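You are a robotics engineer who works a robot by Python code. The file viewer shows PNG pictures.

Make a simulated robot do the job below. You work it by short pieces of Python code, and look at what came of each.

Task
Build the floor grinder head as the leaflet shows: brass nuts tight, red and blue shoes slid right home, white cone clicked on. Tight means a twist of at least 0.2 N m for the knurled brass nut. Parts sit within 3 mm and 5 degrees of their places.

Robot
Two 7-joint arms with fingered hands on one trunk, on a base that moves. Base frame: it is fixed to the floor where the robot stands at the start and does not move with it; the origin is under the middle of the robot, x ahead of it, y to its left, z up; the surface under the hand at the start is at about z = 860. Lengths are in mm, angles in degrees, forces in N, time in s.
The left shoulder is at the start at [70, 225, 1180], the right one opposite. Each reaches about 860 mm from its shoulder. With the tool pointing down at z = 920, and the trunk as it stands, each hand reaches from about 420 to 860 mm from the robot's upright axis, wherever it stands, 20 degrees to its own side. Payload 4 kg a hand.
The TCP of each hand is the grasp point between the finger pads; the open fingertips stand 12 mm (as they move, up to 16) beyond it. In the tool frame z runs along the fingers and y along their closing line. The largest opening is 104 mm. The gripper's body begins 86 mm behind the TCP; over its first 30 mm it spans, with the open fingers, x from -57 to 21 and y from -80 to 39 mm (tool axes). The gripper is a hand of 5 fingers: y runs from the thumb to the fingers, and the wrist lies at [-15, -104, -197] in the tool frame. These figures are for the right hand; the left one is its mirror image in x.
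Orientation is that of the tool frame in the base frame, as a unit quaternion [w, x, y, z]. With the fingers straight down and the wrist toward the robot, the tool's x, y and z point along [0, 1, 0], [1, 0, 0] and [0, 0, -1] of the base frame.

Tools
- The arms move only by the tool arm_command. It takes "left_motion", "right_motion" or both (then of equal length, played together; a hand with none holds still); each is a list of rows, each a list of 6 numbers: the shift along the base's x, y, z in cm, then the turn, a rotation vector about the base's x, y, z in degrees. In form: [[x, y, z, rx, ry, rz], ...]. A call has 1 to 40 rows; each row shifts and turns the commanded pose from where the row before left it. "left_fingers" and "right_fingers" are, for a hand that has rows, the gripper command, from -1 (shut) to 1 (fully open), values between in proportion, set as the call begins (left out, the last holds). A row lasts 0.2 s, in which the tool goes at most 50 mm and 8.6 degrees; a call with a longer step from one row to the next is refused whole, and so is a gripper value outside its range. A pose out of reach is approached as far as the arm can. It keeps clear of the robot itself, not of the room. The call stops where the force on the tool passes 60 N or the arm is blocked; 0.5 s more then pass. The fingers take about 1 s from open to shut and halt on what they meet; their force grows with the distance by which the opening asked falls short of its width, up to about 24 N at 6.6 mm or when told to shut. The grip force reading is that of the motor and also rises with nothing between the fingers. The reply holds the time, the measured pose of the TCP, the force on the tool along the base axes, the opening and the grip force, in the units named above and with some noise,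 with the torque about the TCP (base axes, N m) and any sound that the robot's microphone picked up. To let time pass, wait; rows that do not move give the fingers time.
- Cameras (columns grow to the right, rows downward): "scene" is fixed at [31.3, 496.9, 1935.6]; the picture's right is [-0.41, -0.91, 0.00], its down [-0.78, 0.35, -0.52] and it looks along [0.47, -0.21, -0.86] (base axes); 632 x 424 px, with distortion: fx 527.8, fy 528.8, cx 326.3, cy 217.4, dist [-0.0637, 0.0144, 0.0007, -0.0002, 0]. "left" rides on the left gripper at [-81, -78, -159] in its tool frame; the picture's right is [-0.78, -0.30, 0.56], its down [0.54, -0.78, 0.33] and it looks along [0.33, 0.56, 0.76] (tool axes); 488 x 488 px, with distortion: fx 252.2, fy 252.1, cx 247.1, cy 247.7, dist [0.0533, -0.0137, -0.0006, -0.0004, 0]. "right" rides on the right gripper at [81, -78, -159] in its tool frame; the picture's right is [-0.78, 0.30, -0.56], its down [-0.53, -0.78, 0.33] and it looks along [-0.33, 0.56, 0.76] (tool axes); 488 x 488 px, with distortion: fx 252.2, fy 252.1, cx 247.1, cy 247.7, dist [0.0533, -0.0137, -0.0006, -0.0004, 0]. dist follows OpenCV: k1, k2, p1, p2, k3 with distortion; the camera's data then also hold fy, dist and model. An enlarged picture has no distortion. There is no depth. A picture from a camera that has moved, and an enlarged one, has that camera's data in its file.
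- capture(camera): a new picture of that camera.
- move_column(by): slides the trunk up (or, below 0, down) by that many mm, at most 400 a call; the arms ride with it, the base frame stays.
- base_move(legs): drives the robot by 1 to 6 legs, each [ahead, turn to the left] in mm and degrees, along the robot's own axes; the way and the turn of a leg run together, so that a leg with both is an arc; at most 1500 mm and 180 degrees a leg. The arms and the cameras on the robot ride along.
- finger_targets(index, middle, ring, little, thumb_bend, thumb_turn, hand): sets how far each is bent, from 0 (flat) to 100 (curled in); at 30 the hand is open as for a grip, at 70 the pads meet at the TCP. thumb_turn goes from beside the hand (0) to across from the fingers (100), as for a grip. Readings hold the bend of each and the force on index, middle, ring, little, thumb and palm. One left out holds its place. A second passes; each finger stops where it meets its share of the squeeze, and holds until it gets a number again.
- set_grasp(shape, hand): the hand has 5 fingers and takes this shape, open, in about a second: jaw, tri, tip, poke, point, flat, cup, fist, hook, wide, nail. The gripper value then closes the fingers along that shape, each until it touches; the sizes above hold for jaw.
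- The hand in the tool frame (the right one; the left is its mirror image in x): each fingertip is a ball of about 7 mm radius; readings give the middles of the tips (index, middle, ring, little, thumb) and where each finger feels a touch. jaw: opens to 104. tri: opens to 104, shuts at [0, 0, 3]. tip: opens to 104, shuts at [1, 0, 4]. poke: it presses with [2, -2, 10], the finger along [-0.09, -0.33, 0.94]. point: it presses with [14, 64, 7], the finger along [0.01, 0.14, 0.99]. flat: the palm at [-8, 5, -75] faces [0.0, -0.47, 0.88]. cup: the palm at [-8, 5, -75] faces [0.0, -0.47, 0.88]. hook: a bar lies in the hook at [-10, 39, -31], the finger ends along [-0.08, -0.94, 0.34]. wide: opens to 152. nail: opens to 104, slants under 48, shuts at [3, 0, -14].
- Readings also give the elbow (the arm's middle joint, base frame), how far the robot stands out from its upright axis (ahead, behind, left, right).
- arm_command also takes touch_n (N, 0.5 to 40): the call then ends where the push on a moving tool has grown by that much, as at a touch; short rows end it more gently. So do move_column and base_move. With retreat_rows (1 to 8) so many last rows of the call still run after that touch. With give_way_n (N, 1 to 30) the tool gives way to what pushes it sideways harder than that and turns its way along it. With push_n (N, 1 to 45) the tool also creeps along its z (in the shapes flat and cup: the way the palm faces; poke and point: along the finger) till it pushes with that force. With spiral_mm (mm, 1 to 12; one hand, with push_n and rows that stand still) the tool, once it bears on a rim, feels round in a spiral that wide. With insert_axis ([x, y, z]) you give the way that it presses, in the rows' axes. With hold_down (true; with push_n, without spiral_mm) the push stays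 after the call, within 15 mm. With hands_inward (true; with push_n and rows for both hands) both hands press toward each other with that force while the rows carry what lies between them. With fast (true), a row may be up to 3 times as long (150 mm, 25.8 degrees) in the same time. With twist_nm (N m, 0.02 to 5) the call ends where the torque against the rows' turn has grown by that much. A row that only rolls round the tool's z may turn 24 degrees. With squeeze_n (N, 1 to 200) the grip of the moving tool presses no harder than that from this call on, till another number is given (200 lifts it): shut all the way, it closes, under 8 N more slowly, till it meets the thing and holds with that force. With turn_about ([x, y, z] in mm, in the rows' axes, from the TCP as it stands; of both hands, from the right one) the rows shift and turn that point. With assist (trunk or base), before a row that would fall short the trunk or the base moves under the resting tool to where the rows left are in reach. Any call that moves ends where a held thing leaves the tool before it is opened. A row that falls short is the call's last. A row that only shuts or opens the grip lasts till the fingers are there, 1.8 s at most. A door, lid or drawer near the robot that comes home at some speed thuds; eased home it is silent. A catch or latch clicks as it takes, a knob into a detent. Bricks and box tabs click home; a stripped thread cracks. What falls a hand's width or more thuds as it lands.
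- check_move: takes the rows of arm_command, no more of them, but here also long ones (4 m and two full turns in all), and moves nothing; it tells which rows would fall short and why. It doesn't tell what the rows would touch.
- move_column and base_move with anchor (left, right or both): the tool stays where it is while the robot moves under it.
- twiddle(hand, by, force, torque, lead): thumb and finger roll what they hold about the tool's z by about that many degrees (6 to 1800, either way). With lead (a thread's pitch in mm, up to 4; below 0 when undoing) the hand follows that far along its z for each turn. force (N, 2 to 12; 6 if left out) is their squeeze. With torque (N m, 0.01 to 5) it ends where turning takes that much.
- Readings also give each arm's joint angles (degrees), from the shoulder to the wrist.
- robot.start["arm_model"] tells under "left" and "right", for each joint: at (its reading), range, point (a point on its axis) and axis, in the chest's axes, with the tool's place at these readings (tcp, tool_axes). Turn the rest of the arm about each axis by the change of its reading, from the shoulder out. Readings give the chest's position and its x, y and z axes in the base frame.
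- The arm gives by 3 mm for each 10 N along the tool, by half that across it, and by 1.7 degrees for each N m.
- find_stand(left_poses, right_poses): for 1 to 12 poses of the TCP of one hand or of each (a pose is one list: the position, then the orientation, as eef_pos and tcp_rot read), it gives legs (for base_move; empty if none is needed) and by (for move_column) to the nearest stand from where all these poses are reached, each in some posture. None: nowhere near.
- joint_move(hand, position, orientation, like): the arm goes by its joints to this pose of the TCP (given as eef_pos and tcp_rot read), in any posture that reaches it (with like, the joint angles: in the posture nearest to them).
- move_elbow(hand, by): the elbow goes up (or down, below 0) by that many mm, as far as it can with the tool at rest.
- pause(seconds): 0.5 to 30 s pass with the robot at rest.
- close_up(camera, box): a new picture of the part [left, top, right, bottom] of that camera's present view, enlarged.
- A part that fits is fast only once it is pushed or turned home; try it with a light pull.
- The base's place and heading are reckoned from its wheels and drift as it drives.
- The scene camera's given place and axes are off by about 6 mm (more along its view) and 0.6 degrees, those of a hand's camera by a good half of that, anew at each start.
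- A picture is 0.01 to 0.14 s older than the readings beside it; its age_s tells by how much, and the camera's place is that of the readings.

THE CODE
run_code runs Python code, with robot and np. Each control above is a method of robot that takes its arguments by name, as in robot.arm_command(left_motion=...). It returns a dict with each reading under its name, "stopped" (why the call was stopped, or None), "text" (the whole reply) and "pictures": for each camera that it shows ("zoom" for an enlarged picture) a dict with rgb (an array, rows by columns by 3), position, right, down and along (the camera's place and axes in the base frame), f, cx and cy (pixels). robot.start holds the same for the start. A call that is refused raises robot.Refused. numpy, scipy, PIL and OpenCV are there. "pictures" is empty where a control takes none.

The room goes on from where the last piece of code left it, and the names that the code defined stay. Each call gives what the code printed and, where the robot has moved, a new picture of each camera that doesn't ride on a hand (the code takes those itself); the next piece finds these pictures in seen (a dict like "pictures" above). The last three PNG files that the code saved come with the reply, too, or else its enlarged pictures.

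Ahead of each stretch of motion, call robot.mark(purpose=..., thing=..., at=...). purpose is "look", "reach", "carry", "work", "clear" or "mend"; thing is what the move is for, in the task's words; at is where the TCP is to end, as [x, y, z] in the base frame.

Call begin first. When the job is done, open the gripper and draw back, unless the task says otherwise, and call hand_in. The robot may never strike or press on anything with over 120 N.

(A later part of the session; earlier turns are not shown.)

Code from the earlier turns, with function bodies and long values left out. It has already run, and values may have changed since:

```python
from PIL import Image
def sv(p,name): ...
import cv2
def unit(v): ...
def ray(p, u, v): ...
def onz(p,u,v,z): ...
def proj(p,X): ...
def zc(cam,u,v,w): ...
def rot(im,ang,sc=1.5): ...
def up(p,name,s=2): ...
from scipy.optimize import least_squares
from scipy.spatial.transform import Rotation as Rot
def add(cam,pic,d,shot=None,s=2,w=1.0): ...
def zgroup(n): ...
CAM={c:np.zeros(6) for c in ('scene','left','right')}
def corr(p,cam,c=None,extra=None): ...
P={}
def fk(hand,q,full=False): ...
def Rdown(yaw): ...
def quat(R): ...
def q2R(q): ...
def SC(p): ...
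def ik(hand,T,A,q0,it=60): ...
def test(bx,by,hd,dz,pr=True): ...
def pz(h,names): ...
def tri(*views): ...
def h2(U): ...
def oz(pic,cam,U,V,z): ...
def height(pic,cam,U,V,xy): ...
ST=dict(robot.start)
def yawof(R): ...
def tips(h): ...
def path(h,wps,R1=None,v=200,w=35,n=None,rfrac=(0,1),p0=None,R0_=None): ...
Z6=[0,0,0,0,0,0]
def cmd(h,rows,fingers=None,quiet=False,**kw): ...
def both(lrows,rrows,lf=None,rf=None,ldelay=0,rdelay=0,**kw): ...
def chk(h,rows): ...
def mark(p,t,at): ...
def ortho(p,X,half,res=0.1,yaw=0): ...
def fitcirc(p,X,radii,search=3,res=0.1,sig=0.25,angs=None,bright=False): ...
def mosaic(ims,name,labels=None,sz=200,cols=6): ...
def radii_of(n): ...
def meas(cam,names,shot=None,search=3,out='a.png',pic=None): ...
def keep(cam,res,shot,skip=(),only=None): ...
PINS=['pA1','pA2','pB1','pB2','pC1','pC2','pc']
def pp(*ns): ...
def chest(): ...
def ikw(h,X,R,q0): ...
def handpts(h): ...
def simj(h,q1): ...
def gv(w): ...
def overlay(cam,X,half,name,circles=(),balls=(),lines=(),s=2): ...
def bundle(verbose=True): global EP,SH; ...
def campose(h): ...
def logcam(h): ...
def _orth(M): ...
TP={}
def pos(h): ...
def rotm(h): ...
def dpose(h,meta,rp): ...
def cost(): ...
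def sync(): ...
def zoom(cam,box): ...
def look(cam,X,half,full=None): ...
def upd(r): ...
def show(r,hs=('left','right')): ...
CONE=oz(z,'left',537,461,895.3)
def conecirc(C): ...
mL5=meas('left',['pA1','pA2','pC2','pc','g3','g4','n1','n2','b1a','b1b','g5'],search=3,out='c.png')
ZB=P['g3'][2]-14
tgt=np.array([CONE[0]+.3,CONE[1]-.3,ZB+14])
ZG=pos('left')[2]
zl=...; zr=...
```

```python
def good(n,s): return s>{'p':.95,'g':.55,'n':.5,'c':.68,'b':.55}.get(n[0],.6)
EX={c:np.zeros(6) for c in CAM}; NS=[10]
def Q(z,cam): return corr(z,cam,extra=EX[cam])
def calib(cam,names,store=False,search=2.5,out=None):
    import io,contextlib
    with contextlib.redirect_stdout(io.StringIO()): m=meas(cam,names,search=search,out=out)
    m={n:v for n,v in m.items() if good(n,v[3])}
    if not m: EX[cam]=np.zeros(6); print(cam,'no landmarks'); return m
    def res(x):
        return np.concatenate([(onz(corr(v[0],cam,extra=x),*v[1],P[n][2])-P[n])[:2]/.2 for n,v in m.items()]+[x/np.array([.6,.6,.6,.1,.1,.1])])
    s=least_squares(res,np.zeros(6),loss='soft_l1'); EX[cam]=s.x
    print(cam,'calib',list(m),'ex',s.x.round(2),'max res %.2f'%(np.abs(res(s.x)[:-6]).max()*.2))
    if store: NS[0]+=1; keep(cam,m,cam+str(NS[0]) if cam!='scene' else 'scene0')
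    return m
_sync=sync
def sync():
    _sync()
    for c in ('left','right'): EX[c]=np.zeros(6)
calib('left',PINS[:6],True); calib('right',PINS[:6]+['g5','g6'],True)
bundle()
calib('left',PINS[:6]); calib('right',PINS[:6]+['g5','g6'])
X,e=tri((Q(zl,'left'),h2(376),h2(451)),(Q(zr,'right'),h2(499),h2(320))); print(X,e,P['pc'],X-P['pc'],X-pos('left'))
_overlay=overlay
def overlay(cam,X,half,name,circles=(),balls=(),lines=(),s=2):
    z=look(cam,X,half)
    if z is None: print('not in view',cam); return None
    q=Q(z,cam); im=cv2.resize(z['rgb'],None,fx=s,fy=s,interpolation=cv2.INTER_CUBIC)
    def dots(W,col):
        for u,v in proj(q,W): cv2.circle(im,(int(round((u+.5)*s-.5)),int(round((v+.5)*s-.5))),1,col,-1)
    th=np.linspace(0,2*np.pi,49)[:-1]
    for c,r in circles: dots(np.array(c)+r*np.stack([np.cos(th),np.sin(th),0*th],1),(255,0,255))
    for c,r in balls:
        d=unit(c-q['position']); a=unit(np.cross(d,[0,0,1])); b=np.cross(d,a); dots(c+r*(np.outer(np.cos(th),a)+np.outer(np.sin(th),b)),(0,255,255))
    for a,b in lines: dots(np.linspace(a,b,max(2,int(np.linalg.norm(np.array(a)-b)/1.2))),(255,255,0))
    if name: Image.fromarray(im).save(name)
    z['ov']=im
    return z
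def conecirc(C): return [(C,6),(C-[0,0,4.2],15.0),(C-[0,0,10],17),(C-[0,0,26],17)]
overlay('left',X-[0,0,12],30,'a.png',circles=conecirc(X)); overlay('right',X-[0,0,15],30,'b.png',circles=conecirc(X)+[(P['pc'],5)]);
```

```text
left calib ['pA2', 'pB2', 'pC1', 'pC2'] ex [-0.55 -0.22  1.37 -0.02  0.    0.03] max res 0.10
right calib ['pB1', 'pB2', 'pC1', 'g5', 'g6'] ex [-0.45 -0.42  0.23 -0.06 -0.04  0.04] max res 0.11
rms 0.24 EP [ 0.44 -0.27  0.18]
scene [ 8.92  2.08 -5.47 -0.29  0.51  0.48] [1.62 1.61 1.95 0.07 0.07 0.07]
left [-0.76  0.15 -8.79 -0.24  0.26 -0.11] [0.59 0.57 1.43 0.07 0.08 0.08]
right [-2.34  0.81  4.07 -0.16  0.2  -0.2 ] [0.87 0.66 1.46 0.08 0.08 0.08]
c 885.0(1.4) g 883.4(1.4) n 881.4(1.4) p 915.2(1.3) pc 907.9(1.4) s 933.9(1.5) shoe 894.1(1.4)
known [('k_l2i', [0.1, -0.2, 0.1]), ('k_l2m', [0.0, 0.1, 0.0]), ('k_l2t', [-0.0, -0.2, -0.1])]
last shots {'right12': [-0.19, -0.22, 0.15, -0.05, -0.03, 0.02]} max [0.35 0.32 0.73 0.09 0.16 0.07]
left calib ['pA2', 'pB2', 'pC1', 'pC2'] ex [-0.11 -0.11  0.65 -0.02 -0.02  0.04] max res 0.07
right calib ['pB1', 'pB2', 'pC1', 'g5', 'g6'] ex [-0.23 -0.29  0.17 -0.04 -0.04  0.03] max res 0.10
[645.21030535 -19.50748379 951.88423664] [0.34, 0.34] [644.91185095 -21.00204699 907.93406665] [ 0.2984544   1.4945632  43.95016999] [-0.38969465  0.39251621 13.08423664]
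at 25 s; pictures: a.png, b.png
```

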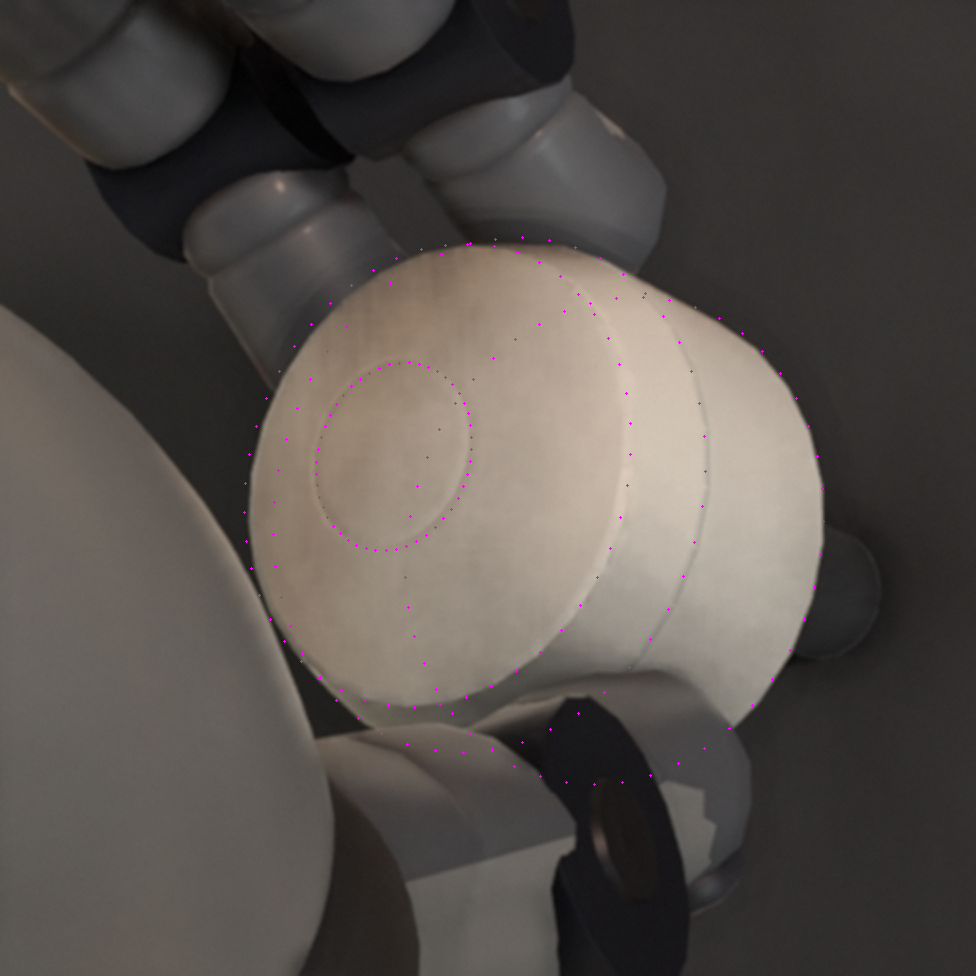

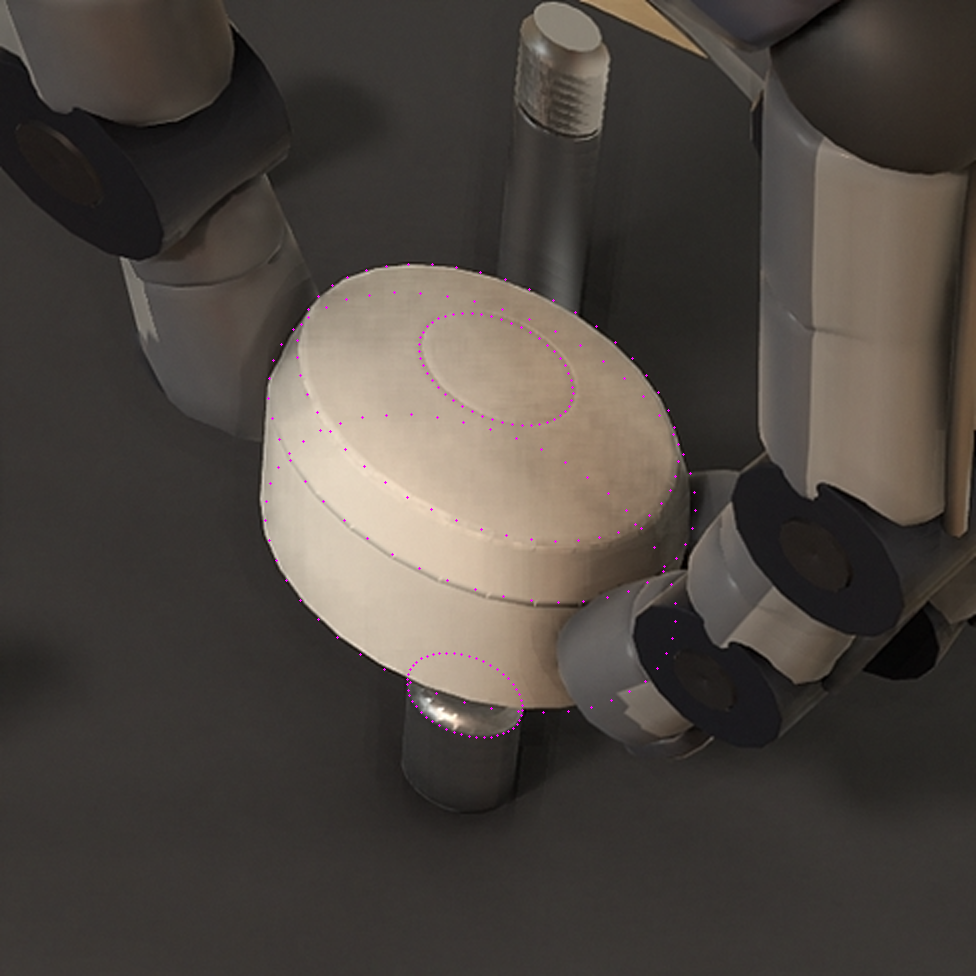

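```python
ZD=P['pA1'][2]+1.1-20
p0=pos('left'); CO=X-p0
mark('carry','white cone',[P['pc'][0]-CO[0],P['pc'][1]-CO[1],ZD+26-CO[2]])
d=(P['pc']-X)/10
rows=[[d[0]*.6,d[1]*.6,-.5,0,0,0],[d[0]*.4,d[1]*.4,-.5,0,0,0]]+[[0,0,-.3,0,0,0]]*2+[[0,0,-.2,0,0,0]]*8
r=cmd('left',rows,touch_n=5)
print('cone bottom above disc',pos('left')[2]+CO[2]-26-ZD)
C=pos('left')+CO
overlay('right',C-[0,0,15],30,'b.png',circles=conecirc(C));
```

```text
t 27.6 stopped None
  left [644.4 -22.3 909.2] yaw -35.0 z [ 0.004 -0.004] F [3.7, 0.6, 4.7] T [-0.03, -0.08, -0.05] w 22.2 ff [12.4, 13.8, 0.0, 0.0, 21.7, 0.0] q [ 61  16 -69 101  42 -76  36]
  | left_touch: [[-6.4, 14.0, 3.7], [6.6, 15.4, 4.4], -, -, [0.5, -15.5, 2.7]]
  | heard: snap
cone bottom above disc -0.02587862215170844
at 28 s; pictures: scene, b.png
```

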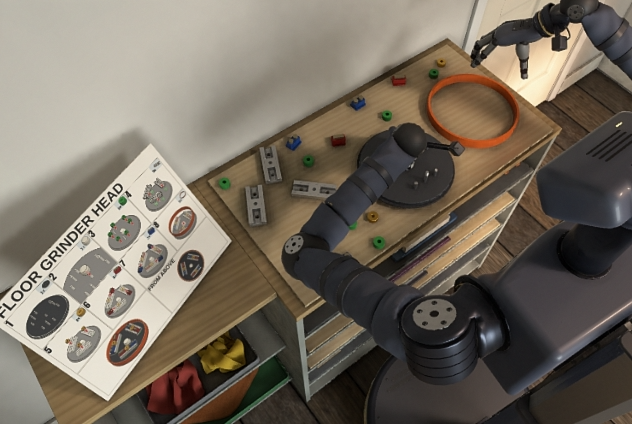

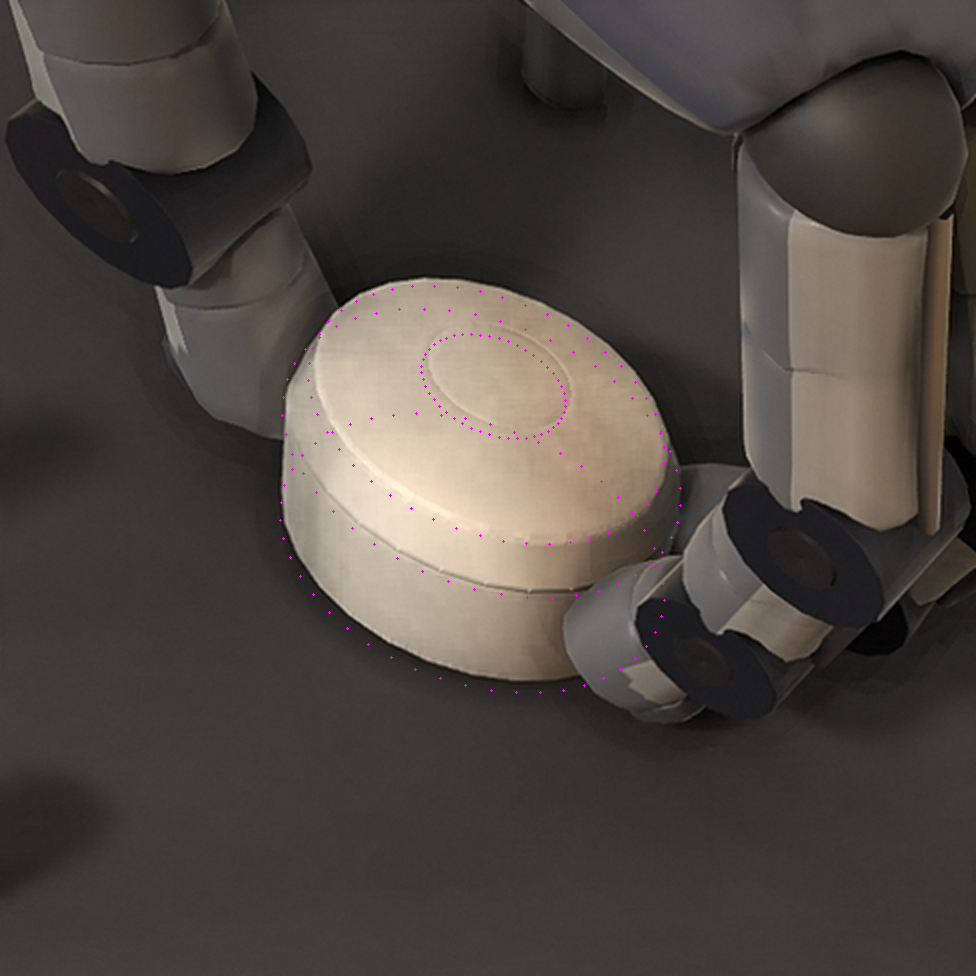

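```python
mark('work','white cone',pos('left'))
r=cmd('left',[[0,0,-.1,0,0,0]]*2+[Z6]*2)
r=cmd('left',[[0,0,.2,0,0,0],[0,0,.15,0,0,0],[0,0,.1,0,0,0]]+[Z6]*2)
calib('right',PINS[:6]+['g5','g6'])
C=np.array([P['pc'][0],P['pc'][1],ZD+26]); overlay('right',C-[0,0,15],30,'b.png',circles=conecirc(C));
```

```text
t 28.4 stopped None
  left [645.4 -20.9 907.7] yaw -34.9 z [ 0.007 -0.008] F [2.0, -0.5, 5.3] T [-0.03, -0.12, 0.01] w 22.2 ff [12.7, 13.2, 0.0, 0.1, 22.4, 0.1] q [ 61  16 -69 101  42 -76  36]
  | left_mean force: [2.66, -0.45, 5.47]
  | left_touch: [[-8.3, 13.3, 4.5], [5.8, 14.8, 4.2], -, -, [0.4, -16.6, 2.4]]
  | right_mean force: [0.48, -0.28, -0.31]
t 29.5 stopped None
  left [645.4 -21.2 908.1] yaw -35.0 z [ 0.003 -0.005] F [0.7, 2.3, -1.2] T [-0.09, -0.08, -0.08] w 22.3 ff [12.1, 11.0, 0.0, 0.0, 22.8, 0.0] q [ 61  16 -69 101  42 -76  36]
  | left_mean force: [1.55, 2.01, -0.87]
  | left_touch: [[-6.5, 13.4, 4.1], [6.8, 15.3, 4.0], -, -, [-0.1, -17.2, 1.7]]
  | right_mean force: [0.41, -0.54, 0.28]
right calib ['pB1', 'pB2', 'pC1', 'g5', 'g6'] ex [-0.22 -0.2   0.25  0.01 -0.07  0.03] max res 0.16
at 30 s; pictures: scene, b.png
```

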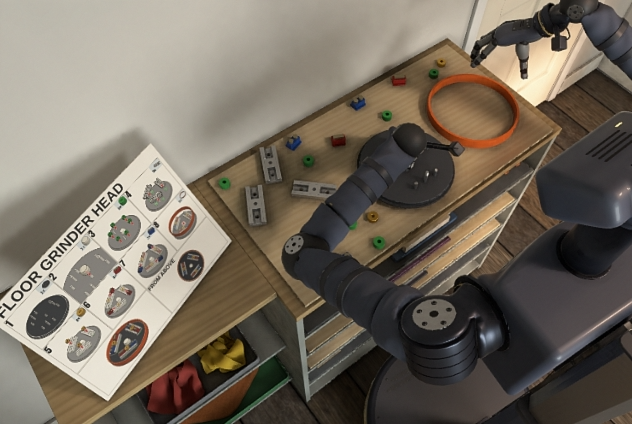

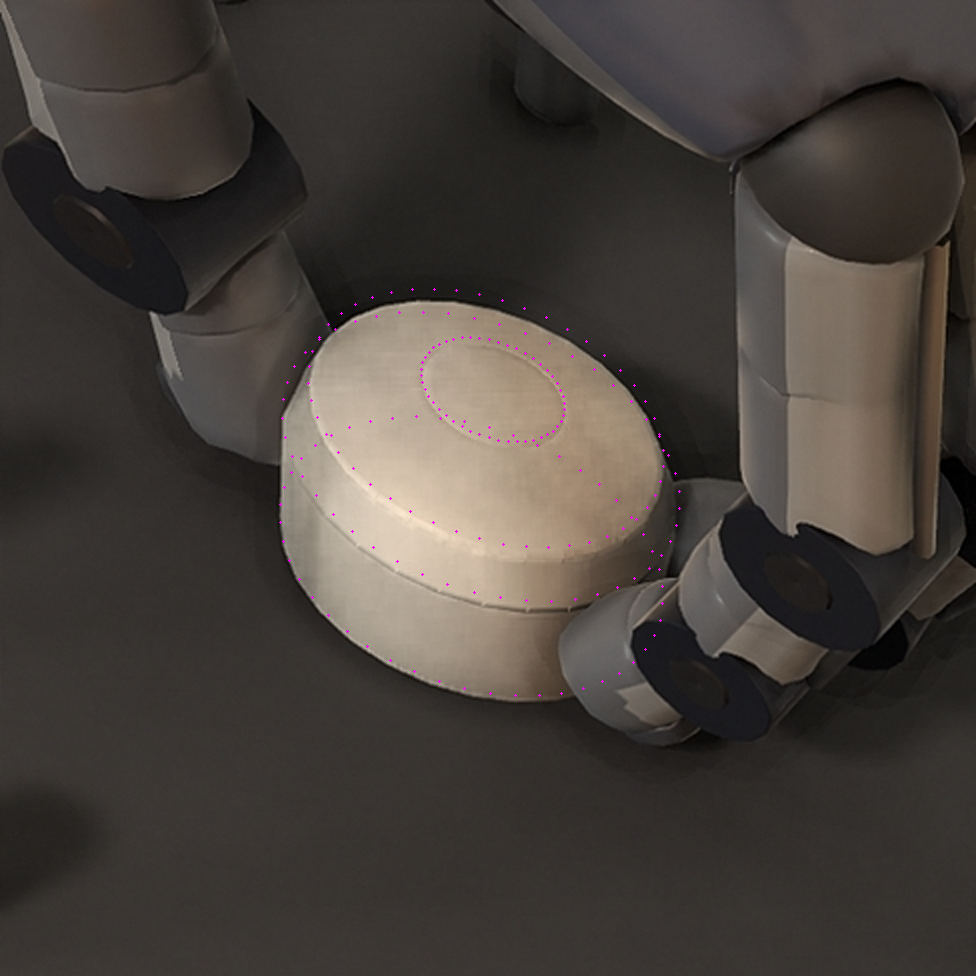

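```python
def edge_z(z,cam,U,V,c,r,ex=None):
    """height at which the ray through (U,V) meets the near side of an upright cylinder"""
    q=corr(z,cam,extra=EX[cam] if ex is None else ex); d=ray(q,h2(U),h2(V)); o=q['position']
    a=d[:2]@d[:2]; b=2*(o[:2]-c[:2])@d[:2]; cc=((o[:2]-c[:2])**2).sum()-r*r; t=(-b-np.sqrt(b*b-4*a*cc))/(2*a); return o[2]+t*d[2]
print('disc top at centre pin',edge_z(zr,'right',467,721,P['pc'],5.0),'ZD',ZD)
z=look('right',C-[0,0,15],30)
print('cone bottom',edge_z(z,'right',470,694,P['pc'],17),edge_z(z,'right',400,668,P['pc'],17))
up(look('right',C-[0,12,24],12),'a.png')
```

```text
disc top at centre pin 896.4263874010248 ZD 896.3101152640635
cone bottom 895.5244988057632 895.806538777633
at 30 s; pictures: a.png
```

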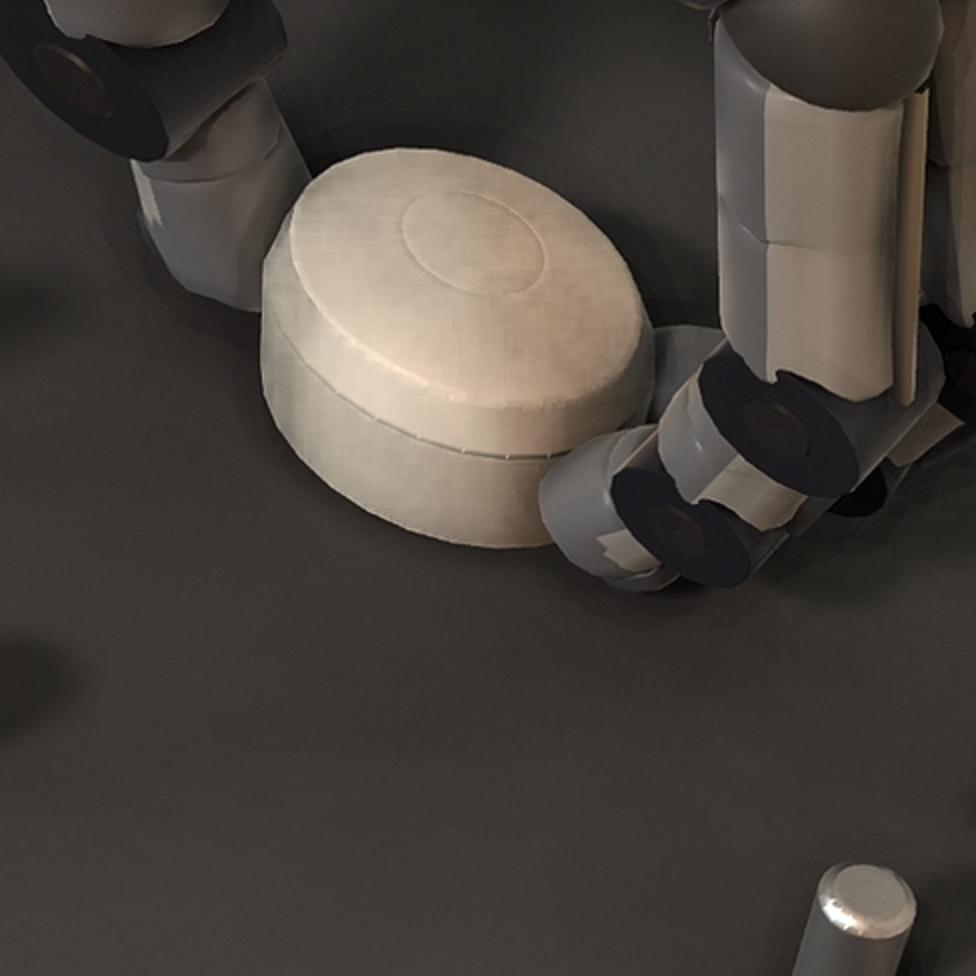

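```python
r=cmd('left',[[0,0,.1,0,0,0]]*2+[Z6]*2)
held=pos('left')[2]<909.6
if held:
    mark('clear','white cone',pos('left')+[0,0,60])
    r=cmd('left',[Z6],gv(46))
    ZB=870.0
    tgt=np.array([*P['g3'][:2],ZB+12.7]); mark('reach','green spacer',tgt)
    p0=pos('left')
    rows=path('left',[p0+[0,2,52],[600,90,972],tgt+[0,-4,55],tgt+[0,0,25],tgt],Rdown(-25),v=150,rfrac=(.15,.75)); chk('left',rows)
    r=cmd('left',rows+[Z6],gv(44))
    def gcirc(C): return [(C,5),(C,13),(C-[0,0,14],13)]
    calib('left',['pA2','pC2','pC1','n2','g4','n1','b1a','b1b'])
    overlay('left',pos('left'),45,'a.png',circles=gcirc(P['g3']),balls=[(t,6.6) for t in tips('left')[[0,1,4]]])
    calib('right',PINS[:6]+['g5','g6']); overlay('right',C-[0,0,15],30,'b.png',circles=conecirc(C));
```

```text
t 30.4 stopped None
  left [644.9 -21.  909.8] yaw -35.1 z [ 0.002 -0.004] F [-0.4, 1.9, -6.2] T [-0.08, -0.07, -0.05] w 21.9 ff [11.8, 9.7, 0.0, 0.0, 22.8, 0.1] q [ 61  16 -70 101  42 -75  37]
  | left_mean force: [-0.07, 1.41, -5.63]
  | left_touch: [[-6.7, 14.0, 4.1], [6.3, 15.5, 3.9], -, -, [0.9, -17.0, 1.5]]
  | right_mean force: [-0.18, -0.45, 0.33]
at 30 s; pictures: scene
```

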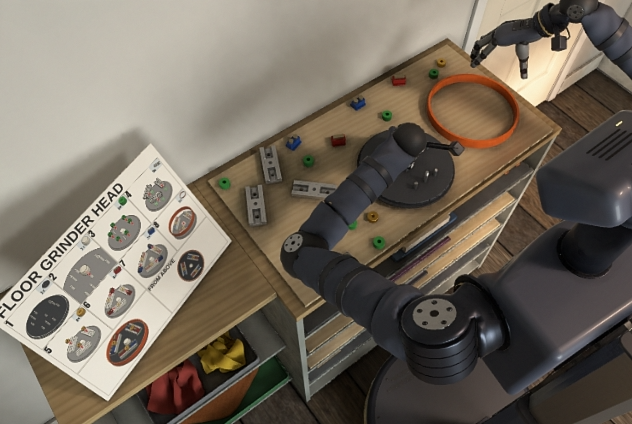

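```python
calib('right',PINS[:6]+['g5','g6']); overlay('right',C-[0,0,15],30,'b.png',circles=conecirc(C));
```

```text
right calib ['pB1', 'pB2', 'pC1', 'g5', 'g6'] ex [-0.24 -0.8   0.55 -0.01 -0.11  0.01] max res 0.17
at 30 s; pictures: b.png
```

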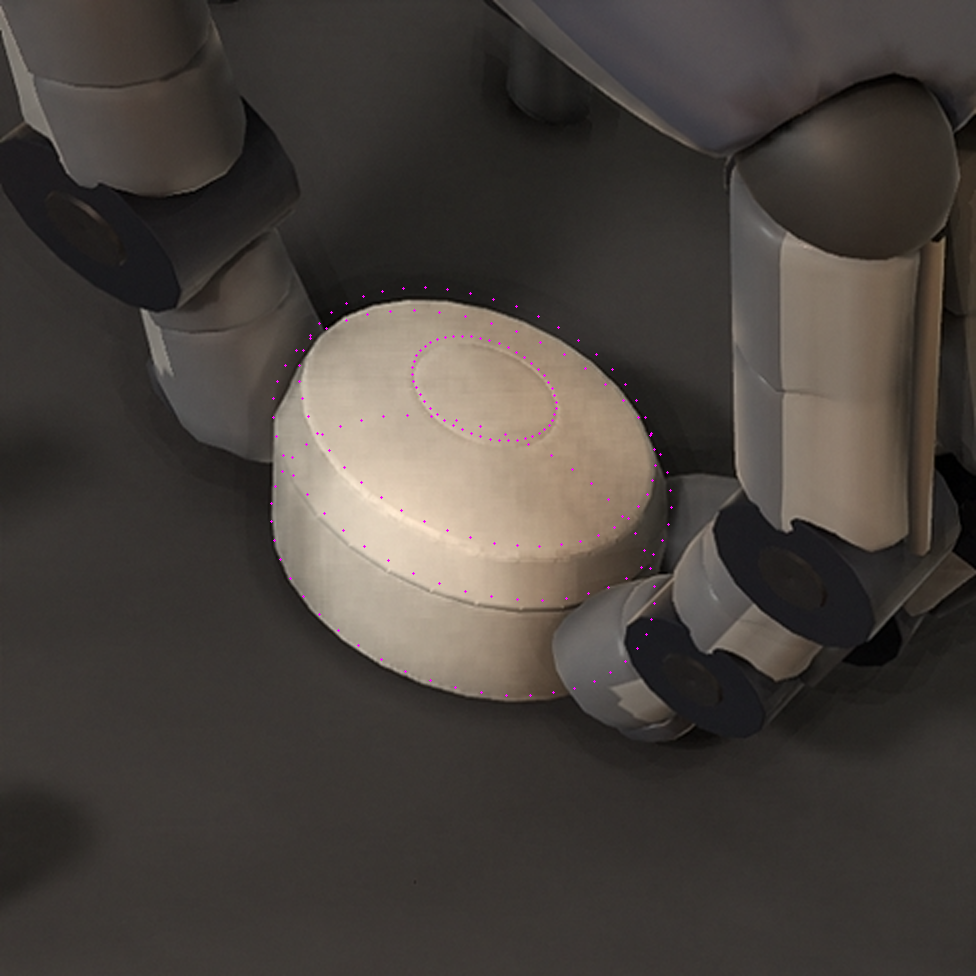

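```python
mark('clear','white cone',pos('left')+[0,0,60])
r=cmd('left',[Z6],gv(46))
ZB=870.0
tgt=np.array([*P['g3'][:2],ZB+12.7]); mark('reach','green spacer',tgt)
p0=pos('left')
rows=path('left',[p0+[0,2,52],[600,90,972],tgt+[0,-4,55],tgt+[0,0,25],tgt],Rdown(-25),v=150,rfrac=(.15,.75)); chk('left',rows)
r=cmd('left',rows+[Z6])
def gcirc(C): return [(C,5),(C,13),(C-[0,0,14],13)]
calib('left',['pA2','pC2','pC1','n2','g4','n1','b1a','b1b'])
overlay('left',pos('left'),45,'a.png',circles=gcirc(P['g3']),balls=[(t,6.6) for t in tips('left')[[0,1,4]]])
calib('right',PINS[:6]+['g5','g6']); overlay('right',C-[0,0,15],30,'b.png',circles=conecirc(C));
```

```text
t 32.8 stopped None
  left [644.7 -21.  909.6] yaw -35.1 z [ 0.004 -0.006] F [-0.3, -0.6, 1.0] T [0.03, -0.04, -0.03] w 46.9 ff [0.0, 0.1, 0.0, 0.1, 0.1, 0.0] q [ 61  16 -70 101  42 -75  36]
  | left_mean force: [0.51, -0.12, 0.02]
  | right_mean force: [0.0, 0.01, 0.01]
check left every row is in reach
left fingertips at the last pose, as now bent (base frame): [[582.0, 152.0, 881.0], [589.0, 167.0, 881.0], [563.0, 197.0, 941.0], [567.0, 207.0, 947.0], [529.0, 185.0, 882.0]]
t 35.7 stopped None
  left [558.5 170.8 884.3] yaw -24.7 z [-0.005  0.003] F [0.3, 0.2, 1.1] T [-0.02, 0.03, 0.0] w 46.9 ff [0.1, 0.0, 0.0, 0.0, 0.1, 0.0] q [ 46  51 -60 129  42 -72  41]
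left calib ['pA2', 'pC2', 'n2', 'g4', 'b1a', 'b1b'] ex [-0.15  0.18 -1.09  0.06  0.05 -0.02] max res 0.38
right calib ['pA1', 'pA2', 'pB1', 'pB2', 'pC1', 'g5', 'g6'] ex [-0.07 -0.6  -0.06 -0.03 -0.08  0.01] max res 0.18
at 36 s; pictures: scene, a.png, b.png
```

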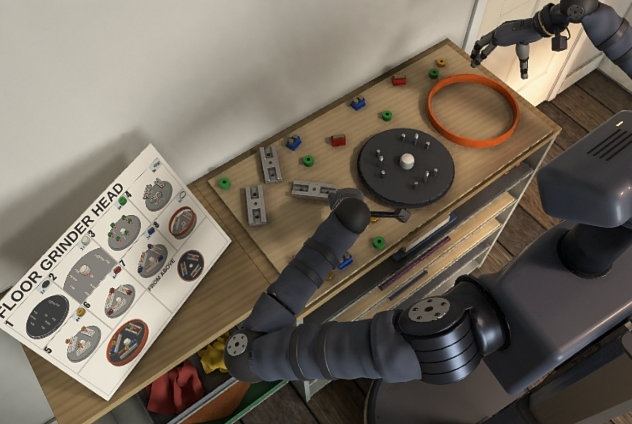

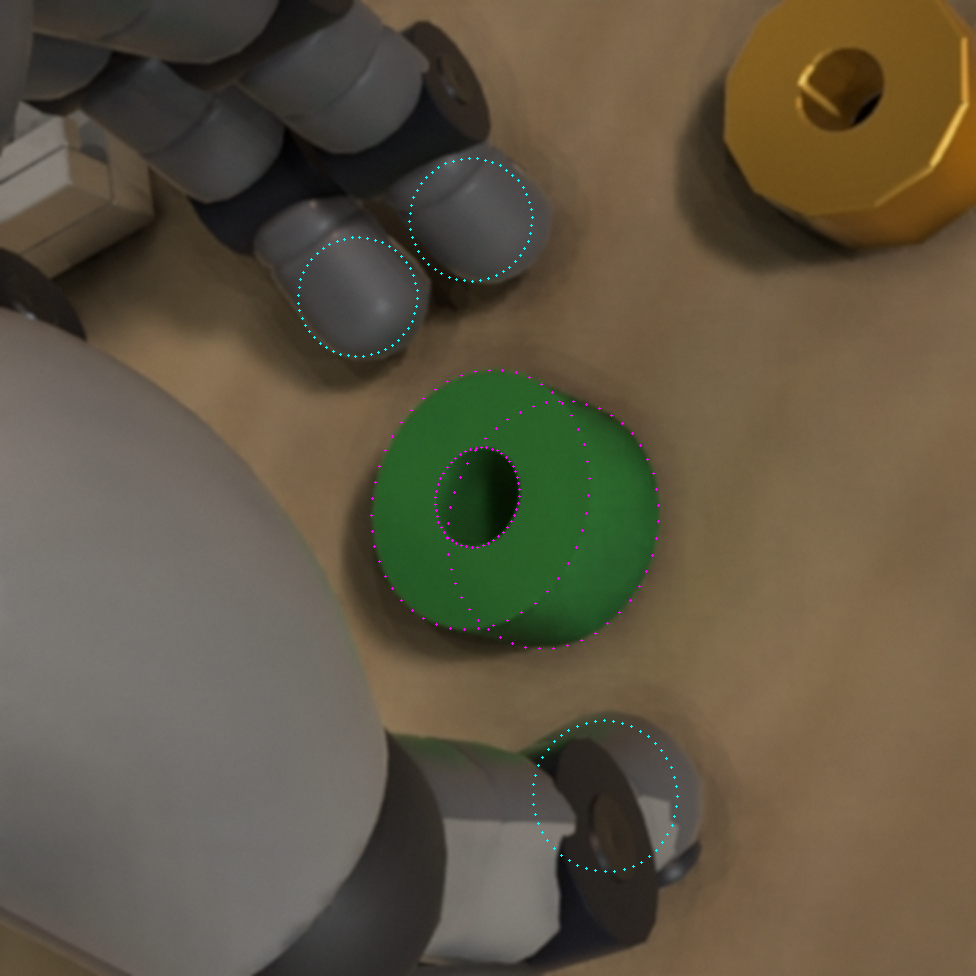

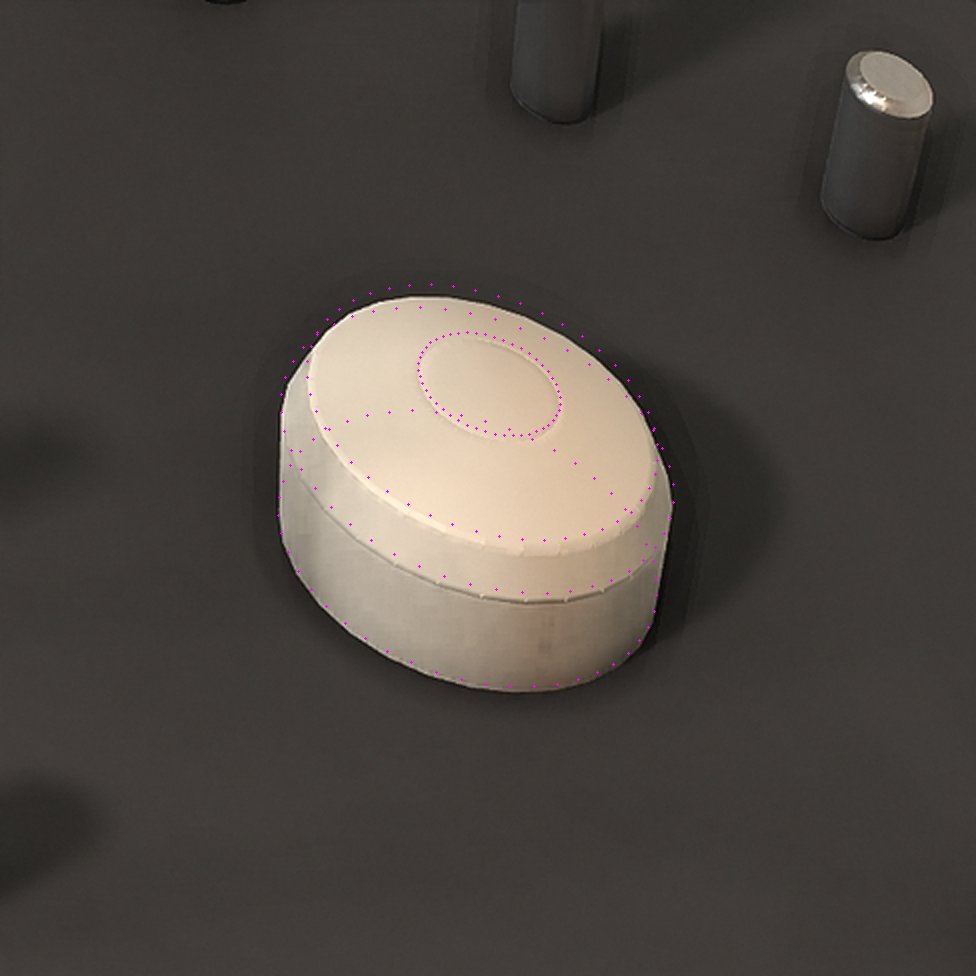

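```python
LAND=set(PINS[:6]+['g%d'%i for i in range(1,7)]+['n1','n2','n3','c1','c2','c3','b1a','b1b','b2a','b2b','b3a','b3b'])
def near(h,k=9,maxd=330):
    o=TP[h][2]['position']; L=[n for n in LAND if np.linalg.norm(P[n][:2]-o[:2])<maxd]
    return sorted(L,key=lambda n:np.linalg.norm(P[n][:2]-pos(h)[:2]))[:k]
def camfr(h):
    q=Q(TP[h][2],h); return q['position'],np.array([q['right'],q['down'],q['along']]).T
def tocam(h,X): o,A=camfr(h); return A.T@(X-o)
def fromcam(h,c): o,A=camfr(h); return o+A@c
def findc(cam,X,radii,search=3,bright=False,angs=None):
    z=look(cam,X,max(radii)+search+3)
    if z is None: return None,0,None,None
    Y,s,v=fitcirc(Q(z,cam),X,radii,search,bright=bright,angs=angs); return Y,s,v,z
HELD={}
def grip_round(h,name,radii,sq=10):
    LAND.discard(name); calib(h,near(h))
    Y,s,v,z=findc(h,P[name],radii); off=Y-pos(h); print('part-TCP',off.round(1),'score %.2f'%s)
    if s<.45 or np.hypot(*off[:2])>3.5: Image.fromarray(TP[h][2]['rgb']).save('a.png'); raise Exception('part not between fingers')
    r=cmd(h,[Z6],-1,squeeze_n=sq)
    calib(h,near(h)); Y,s,v,z=findc(h,Y,radii,4); HELD[h]=tocam(h,Y); print('held part-TCP',(Y-pos(h)).round(1),'score %.2f'%s)
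    return Y
def held_now(h,radii,others=(),names=None):
    calib(h,names or near(h)); X=fromcam(h,HELD[h]); Y,s,v,z=findc(h,X,radii,3); print('in-hand shift',(Y-X).round(2),'score %.2f'%s); ims=[v]
    views=[(Q(z,h),*proj(Q(z,h),Y)[0])]
    for c in others:
        if c!='scene': calib(c,[n for n in LAND if n[0] in 'pgs'])
        Y2,s2,v2,z2=findc(c,Y,radii,3)
        if Y2 is not None:
            ims.append(v2); print(' ',c,(Y2-Y).round(2),'score %.2f'%s2)
            if s2>.5: views.append((Q(z2,c),*proj(Q(z2,c),Y2)[0]))
    if len(views)>1: T,e=tri(*views); print('  triangulated',(T-Y).round(2),e)
    mosaic(ims,'c.png',sz=300)
    return Y,s
GR=[5.05,13.0]
Y=grip_round('left','g3',GR)
off=Y-pos('left'); off=Rot.from_euler('z',25,degrees=True).apply(off)
H=P['pC2']+[0,0,1.1+10+14]-off; mark('carry','green spacer',H)
p0=pos('left'); rows=path('left',[p0+[0,0,40],[565,75,962],H+[0,4,14],H],Rdown(0),v=140,rfrac=(.1,.85)); chk('left',rows)
r=cmd('left',rows+[Z6])
Y,s=held_now('left',GR,('scene','right')); print('to pin',(P['pC2']-Y).round(2))
overlay('left',pos('left'),45,'a.png',circles=gcirc(Y)+[(P['pC2'],4.5)]);
```

```text
left calib ['n2', 'g4', 'b1b', 'b1a', 'pA2', 'pC2'] ex [-0.15  0.18 -1.09  0.06  0.05 -0.02] max res 0.38
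part-TCP [ 0.2  1.3 -0.9] score 0.60
t 37.6 stopped None
  left [558.5 170.8 884.7] yaw -24.7 z [-0.004  0.003] F [0.2, -0.7, 0.6] T [0.03, 0.0, -0.01] w 17.5 ff [5.1, 4.7, 0.0, 0.0, 10.2, 0.1] q [ 46  51 -60 129  42 -72  41]
  | left_mean force: [-0.12, -0.07, 0.11]
  | left_touch: [[-6.9, 10.2, 4.6], [6.3, 10.7, 4.2], -, -, [0.6, -12.8, 2.9]]
  | right_mean force: [0.02, -0.07, 0.07]
left calib ['n2', 'g4', 'b1b', 'b1a', 'pA2', 'pC2'] ex [-0.33  0.41 -0.69  0.07  0.05 -0.02] max res 0.31
held part-TCP [-0.3  1.4 -1.3] score 0.55
check left every row is in reach
left fingertips at the last pose, as now bent (base frame): [[589.0, -13.0, 938.0], [589.0, 5.0, 938.0], [567.0, 21.0, 1001.0], [566.0, 32.0, 1007.0], [556.0, -4.0, 939.0]]
t 40.0 stopped None
  left [574.3  -4.4 940.8] yaw -0.3 z [-0.004  0.004] F [-0.1, 0.4, -0.4] T [0.02, 0.02, -0.01] w 17.4 ff [5.1, 4.8, 0.0, 0.0, 9.5, 0.0] q [  69   12  -78  116   36 -105   84]
  | left_touch: [[-6.6, 9.8, 5.0], [5.7, 10.4, 3.8], -, -, [-0.8, -14.1, 3.0]]
left calib ['pC1', 'pB2', 'pB1', 'g4'] ex [ 0.11 -0.43  0.64 -0.02 -0.01  0.03] max res 0.07
in-hand shift [-0.65 -0.25  0.  ] score 0.60
  scene [-3.3  -2.12  0.  ] score 0.17
right calib ['g5', 'pC1', 'g2', 'pB2', 'pA1', 'g6', 'pB1'] ex [-0.08 -0.55 -0.15  0.04 -0.03 -0.03] max res 0.10
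to pin [ -0.08   0.56 -25.66]
at 40 s; pictures: scene, c.png, a.png
```

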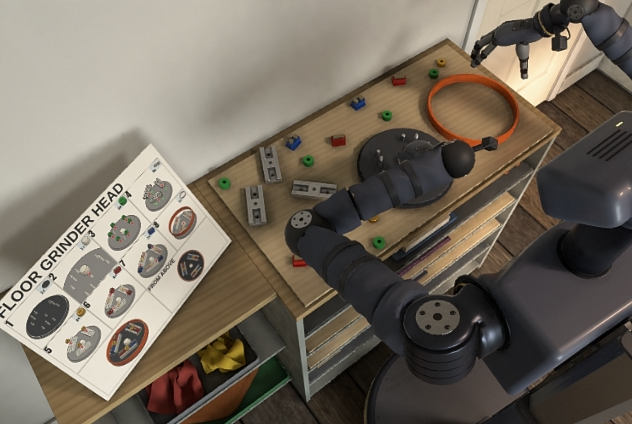

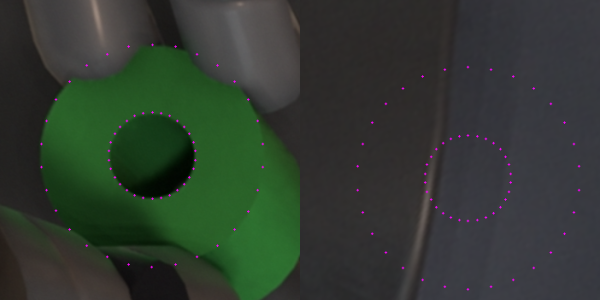

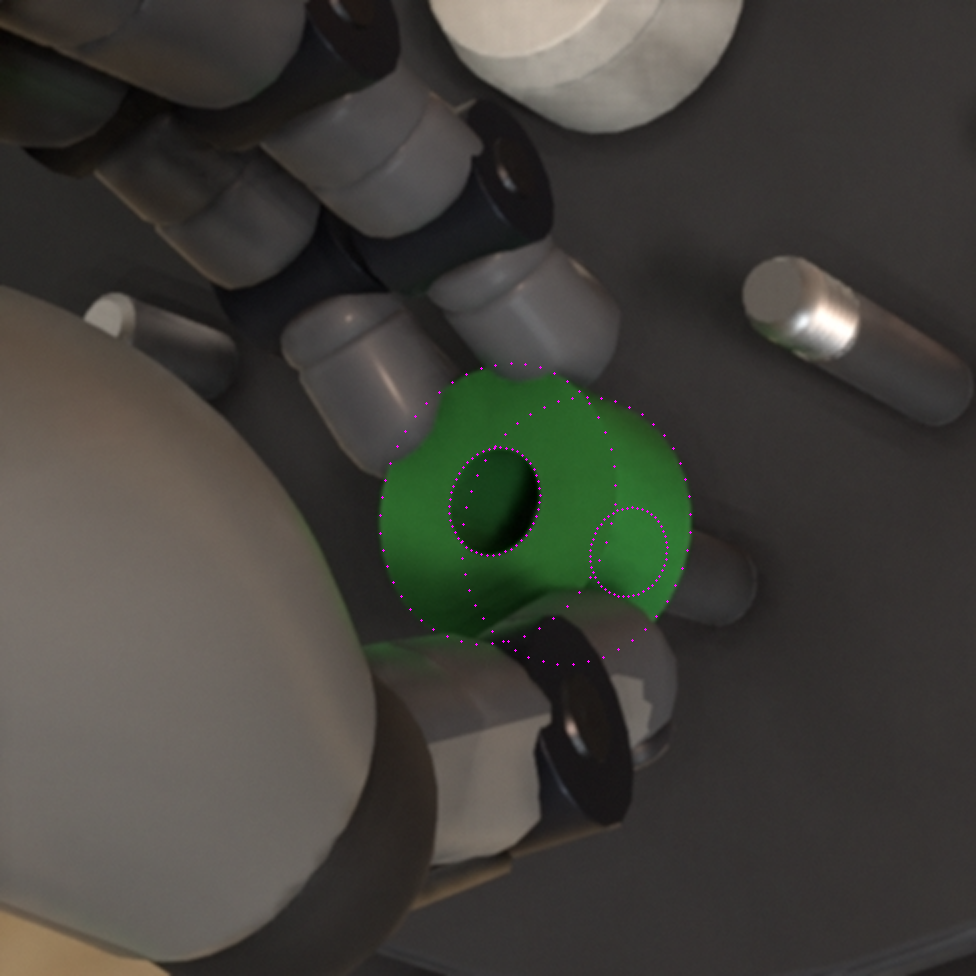

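```python
def lower(h,d,drop,free,touch=3,step=.3,extra=2.0):
    """shift by d (mm, xy) in the free part, then sink with a touch stop"""
    rows=[[d[0]/10*.6,d[1]/10*.6,-free/20,0,0,0],[d[0]/10*.4,d[1]/10*.4,-free/20,0,0,0]]
    rest=drop-free+extra; n=int(np.ceil(rest/10/step)); rows+=[[0,0,-rest/10/n,0,0,0]]*n
    return cmd(h,[[float(x) for x in r_] for r_ in rows],touch_n=touch)
drop=Y[2]-14-ZD; z0=pos('left')[2]
mark('carry','green spacer',pos('left')-[0,0,drop])
r=lower('left',[-.3,.35],drop,7)
print('sank',z0-pos('left')[2],'of',drop)
calib('left',near('left')); G=np.array([*P['pC2'][:2],ZD+14])
overlay('left',pos('left'),45,'a.png',circles=gcirc(G)+[(P['pC2'],4.5)]);
```

```text
t 42.5 stopped None
  left [575.1  -2.7 910.4] yaw -0.3 z [-0.002  0.004] F [2.2, -0.8, 1.6] T [0.0, 0.03, -0.01] w 17.3 ff [5.8, 5.2, 0.0, 0.0, 9.4, 0.0] q [  66   13  -82  115   32 -101   85]
  | left_touch: [[-6.4, 10.5, 3.7], [6.5, 10.6, 4.0], -, -, [-1.0, -12.7, 2.6]]
sank 30.399999999999977 of 30.563525771387617
left calib ['pC2', 'pC1', 'pB2', 'pB1', 'g4'] ex [-1.12 -1.27  0.6  -0.    0.08  0.01] max res 0.09
at 42 s; pictures: scene, a.png
```

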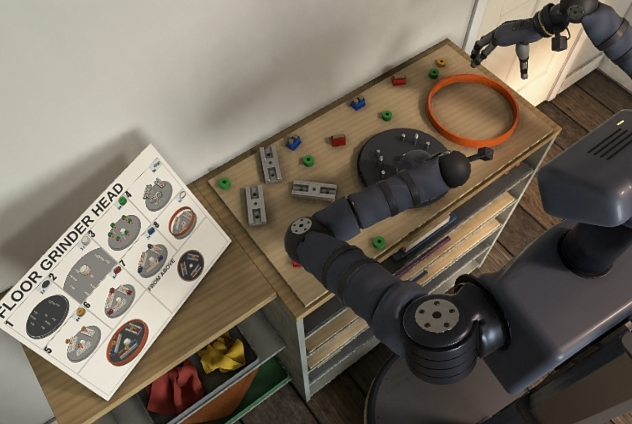

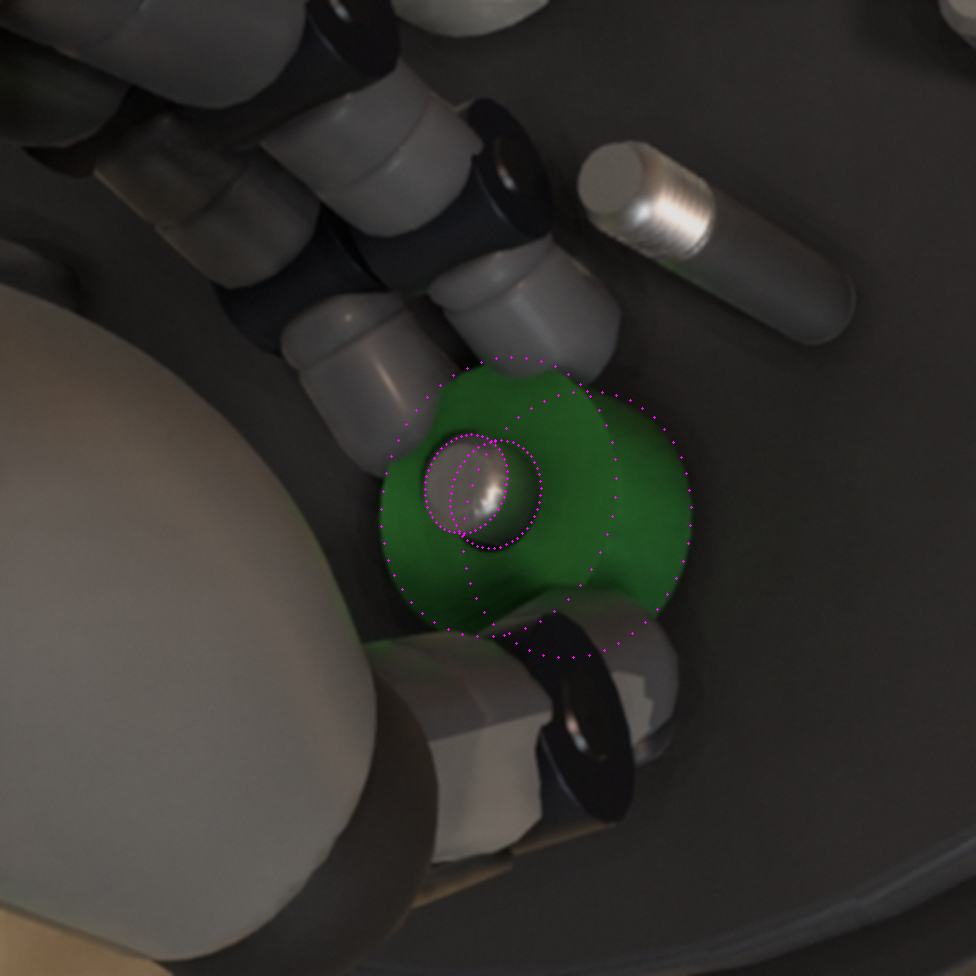

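```python
def okmove(h,rows):
    t=robot.check_move(**{h+'_motion':rows})['text']
    if not t.startswith('every row is in reach'): raise Exception(t)
def reach(h,X,yaw,thing,rise=50,zmid=None,mid=None,fingers=None,v=160,vert=25):
    X=np.array(X,float); mark('reach',thing,X); p0=pos(h); u=unit((X-p0)*[1,1,0])
    wps=[p0+[0,0,rise]+u*2]
    m=(p0+X)/2 if mid is None else np.array([*mid,0.]); m[2]=zmid or max(p0[2]+rise+8,X[2]+75); wps.append(m)
    wps+=[X+[0,0,55]-u*4,X+[0,0,vert],X]
    rows=path(h,wps,Rdown(yaw),v=v,rfrac=(.13,.78)); okmove(h,rows)
    return cmd(h,rows+[Z6],fingers)
def release(h,w,thing):
    mark('clear',thing,pos(h)); return cmd(h,[Z6],gv(w),quiet=True)
def carry(h,Y,X,yaw,thing,rise=40,zmid=None,mid=None,v=150):
    """bring the held point Y to X"""
    off=Rdown(yaw)@rotm(h).T@(Y-pos(h)); H=X-off; mark('carry',thing,H); p0=pos(h); u=unit((H-p0)*[1,1,0])
    m=(p0+H)/2 if mid is None else np.array([*mid,0.]); m[2]=zmid or H[2]+24
    rows=path(h,[p0+[0,0,rise]+u*2,m,H+[0,0,14]-u*5,H],Rdown(yaw),v=v,rfrac=(.1,.85)); okmove(h,rows)
    return cmd(h,rows+[Z6])
def spacer_place(h,pin,others=()):
    X=fromcam(h,HELD[h]); Y,s=held_now(h,GR,others); X=fromcam(h,HELD[h]); Ye=Y-.35*(Y-X); d=P[pin]-Ye; print('to pin',d.round(2))
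    if s<.45 or np.hypot(*d[:2])>4 or np.linalg.norm(Y-X)>2: raise Exception('spacer not as expected')
    drop=Y[2]-14-ZD; z0=pos(h)[2]; mark('carry','green spacer',pos(h)+[d[0],d[1],-drop])
    lower(h,d,drop,7); sank=z0-pos(h)[2]; print('sank %.1f of %.1f'%(sank,drop))
    calib(h,near(h)); G=np.array([*P[pin][:2],ZD+14])
    overlay(h,pos(h),45,'a.png',circles=gcirc(G)+[(P[pin],4.5)])
    return sank>drop-2.5
release('left',42,'green spacer')
reach('left',[*P['g4'][:2],ZB+12.7],-50,'green spacer')
Y=grip_round('left','g4',GR)
carry('left',Y,P['pC1']+[0,0,25],-20,'green spacer',mid=[520,10])
ok=spacer_place('left','pC1',('right',)); print(ok)
```

```text
t 47.2 stopped None
  left [485.5 136.3 880.6] yaw -49.9 z [-0.002 -0.002] F [-0.9, 0.1, 1.0] T [-0.03, 0.0, 0.02] w 40.5 ff [0.4, 0.5, 0.1, 0.0, 0.0, 0.0] q [ 57  57 -78 137  51 -57  27]
  | left_touch: [[-13.0, 28.4, 12.0], [12.9, 27.4, 11.9], -, -, -]
left calib ['b1b'] ex [-0.02  0.19  0.08  0.02 -0.    0.01] max res 0.02
part-TCP [1.6 1.5 2.8] score 0.61
t 48.9 stopped None
  left [485.6 136.3 880.5] yaw -49.9 z [-0.003 -0.002] F [-0.1, 0.6, 0.0] T [0.0, 0.01, -0.01] w 17.4 ff [2.8, 4.1, 0.0, 0.1, 6.6, 0.0] q [ 57  57 -78 137  51 -57  27]
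  | left_mean force: [0.06, -0.32, 0.87]
  | left_touch: [[-4.8, 9.0, 3.7], [6.9, 11.9, 4.1], -, -, [1.3, -12.7, 3.3]]
  | right_mean force: [0.05, -0.06, -0.06]
left calib ['b1b'] ex [ 0.01 -0.03 -0.01 -0.    0.   -0.  ] max res 0.00
held part-TCP [1.8 2.6 2.9] score 0.58
t 51.6 stopped None
  left [588.4 -70.5 939.1] yaw -20.1 z [ 0.001 -0.003] F [0.0, 0.0, -0.5] T [0.0, -0.02, 0.02] w 15.9 ff [2.7, 4.3, 0.0, 0.0, 5.8, 0.1] q [ 71   7 -80 108  39 -89  68]
  | left_touch: [[-4.6, 9.0, 4.0], [5.9, 12.0, 3.8], -, -, [1.7, -12.5, 2.8]]
left calib ['pC2', 'pA2'] ex [ 0.05  0.18 -0.14 -0.01  0.02 -0.01] max res 0.10
in-hand shift [0.15 0.08 0.  ] score 0.65
right calib ['g5', 'g2', 'pB2', 'pA1', 'g6', 'pB1'] ex [-0.07 -0.65 -0.2   0.03 -0.05 -0.02] max res 0.09
  right [ 0.45 -0.33  0.  ] score 0.74
  triangulated [ 0.49  0.23 -0.76] [0.01, 0.01]
to pin [ -1.7    0.77 -26.61]
t 54.7 stopped stopped in row 11 (left hand): the force on the tool changed by as much as was asked; the commanded pose now lies on the row's line, as far along as the tool got
  left [585.1 -69.5 906.1] yaw -20.2 z [ 0.001 -0.002] F [-0.3, -0.1, 0.4] T [-0.01, 0.02, -0.01] w 15.8 ff [3.4, 5.8, 0.0, 0.0, 7.0, 0.1] q [ 68   8 -83 107  35 -86  69]
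  | left_touch: [[-4.8, 9.1, 4.8], [7.0, 12.1, 3.5], -, -, [2.1, -13.4, 2.7]]
  | stopped in row 11 (left hand): the force on the tool changed by as much as was asked; the commanded pose now lies on the row's line, as far along as the tool got
sank 33.0 of 31.5
left calib ['pC1', 'pC2', 'pB2'] ex [ 1.39 -0.12  0.41  0.02 -0.04 -0.03] max res 0.12
True
at 55 s; pictures: scene, c.png, a.png
```

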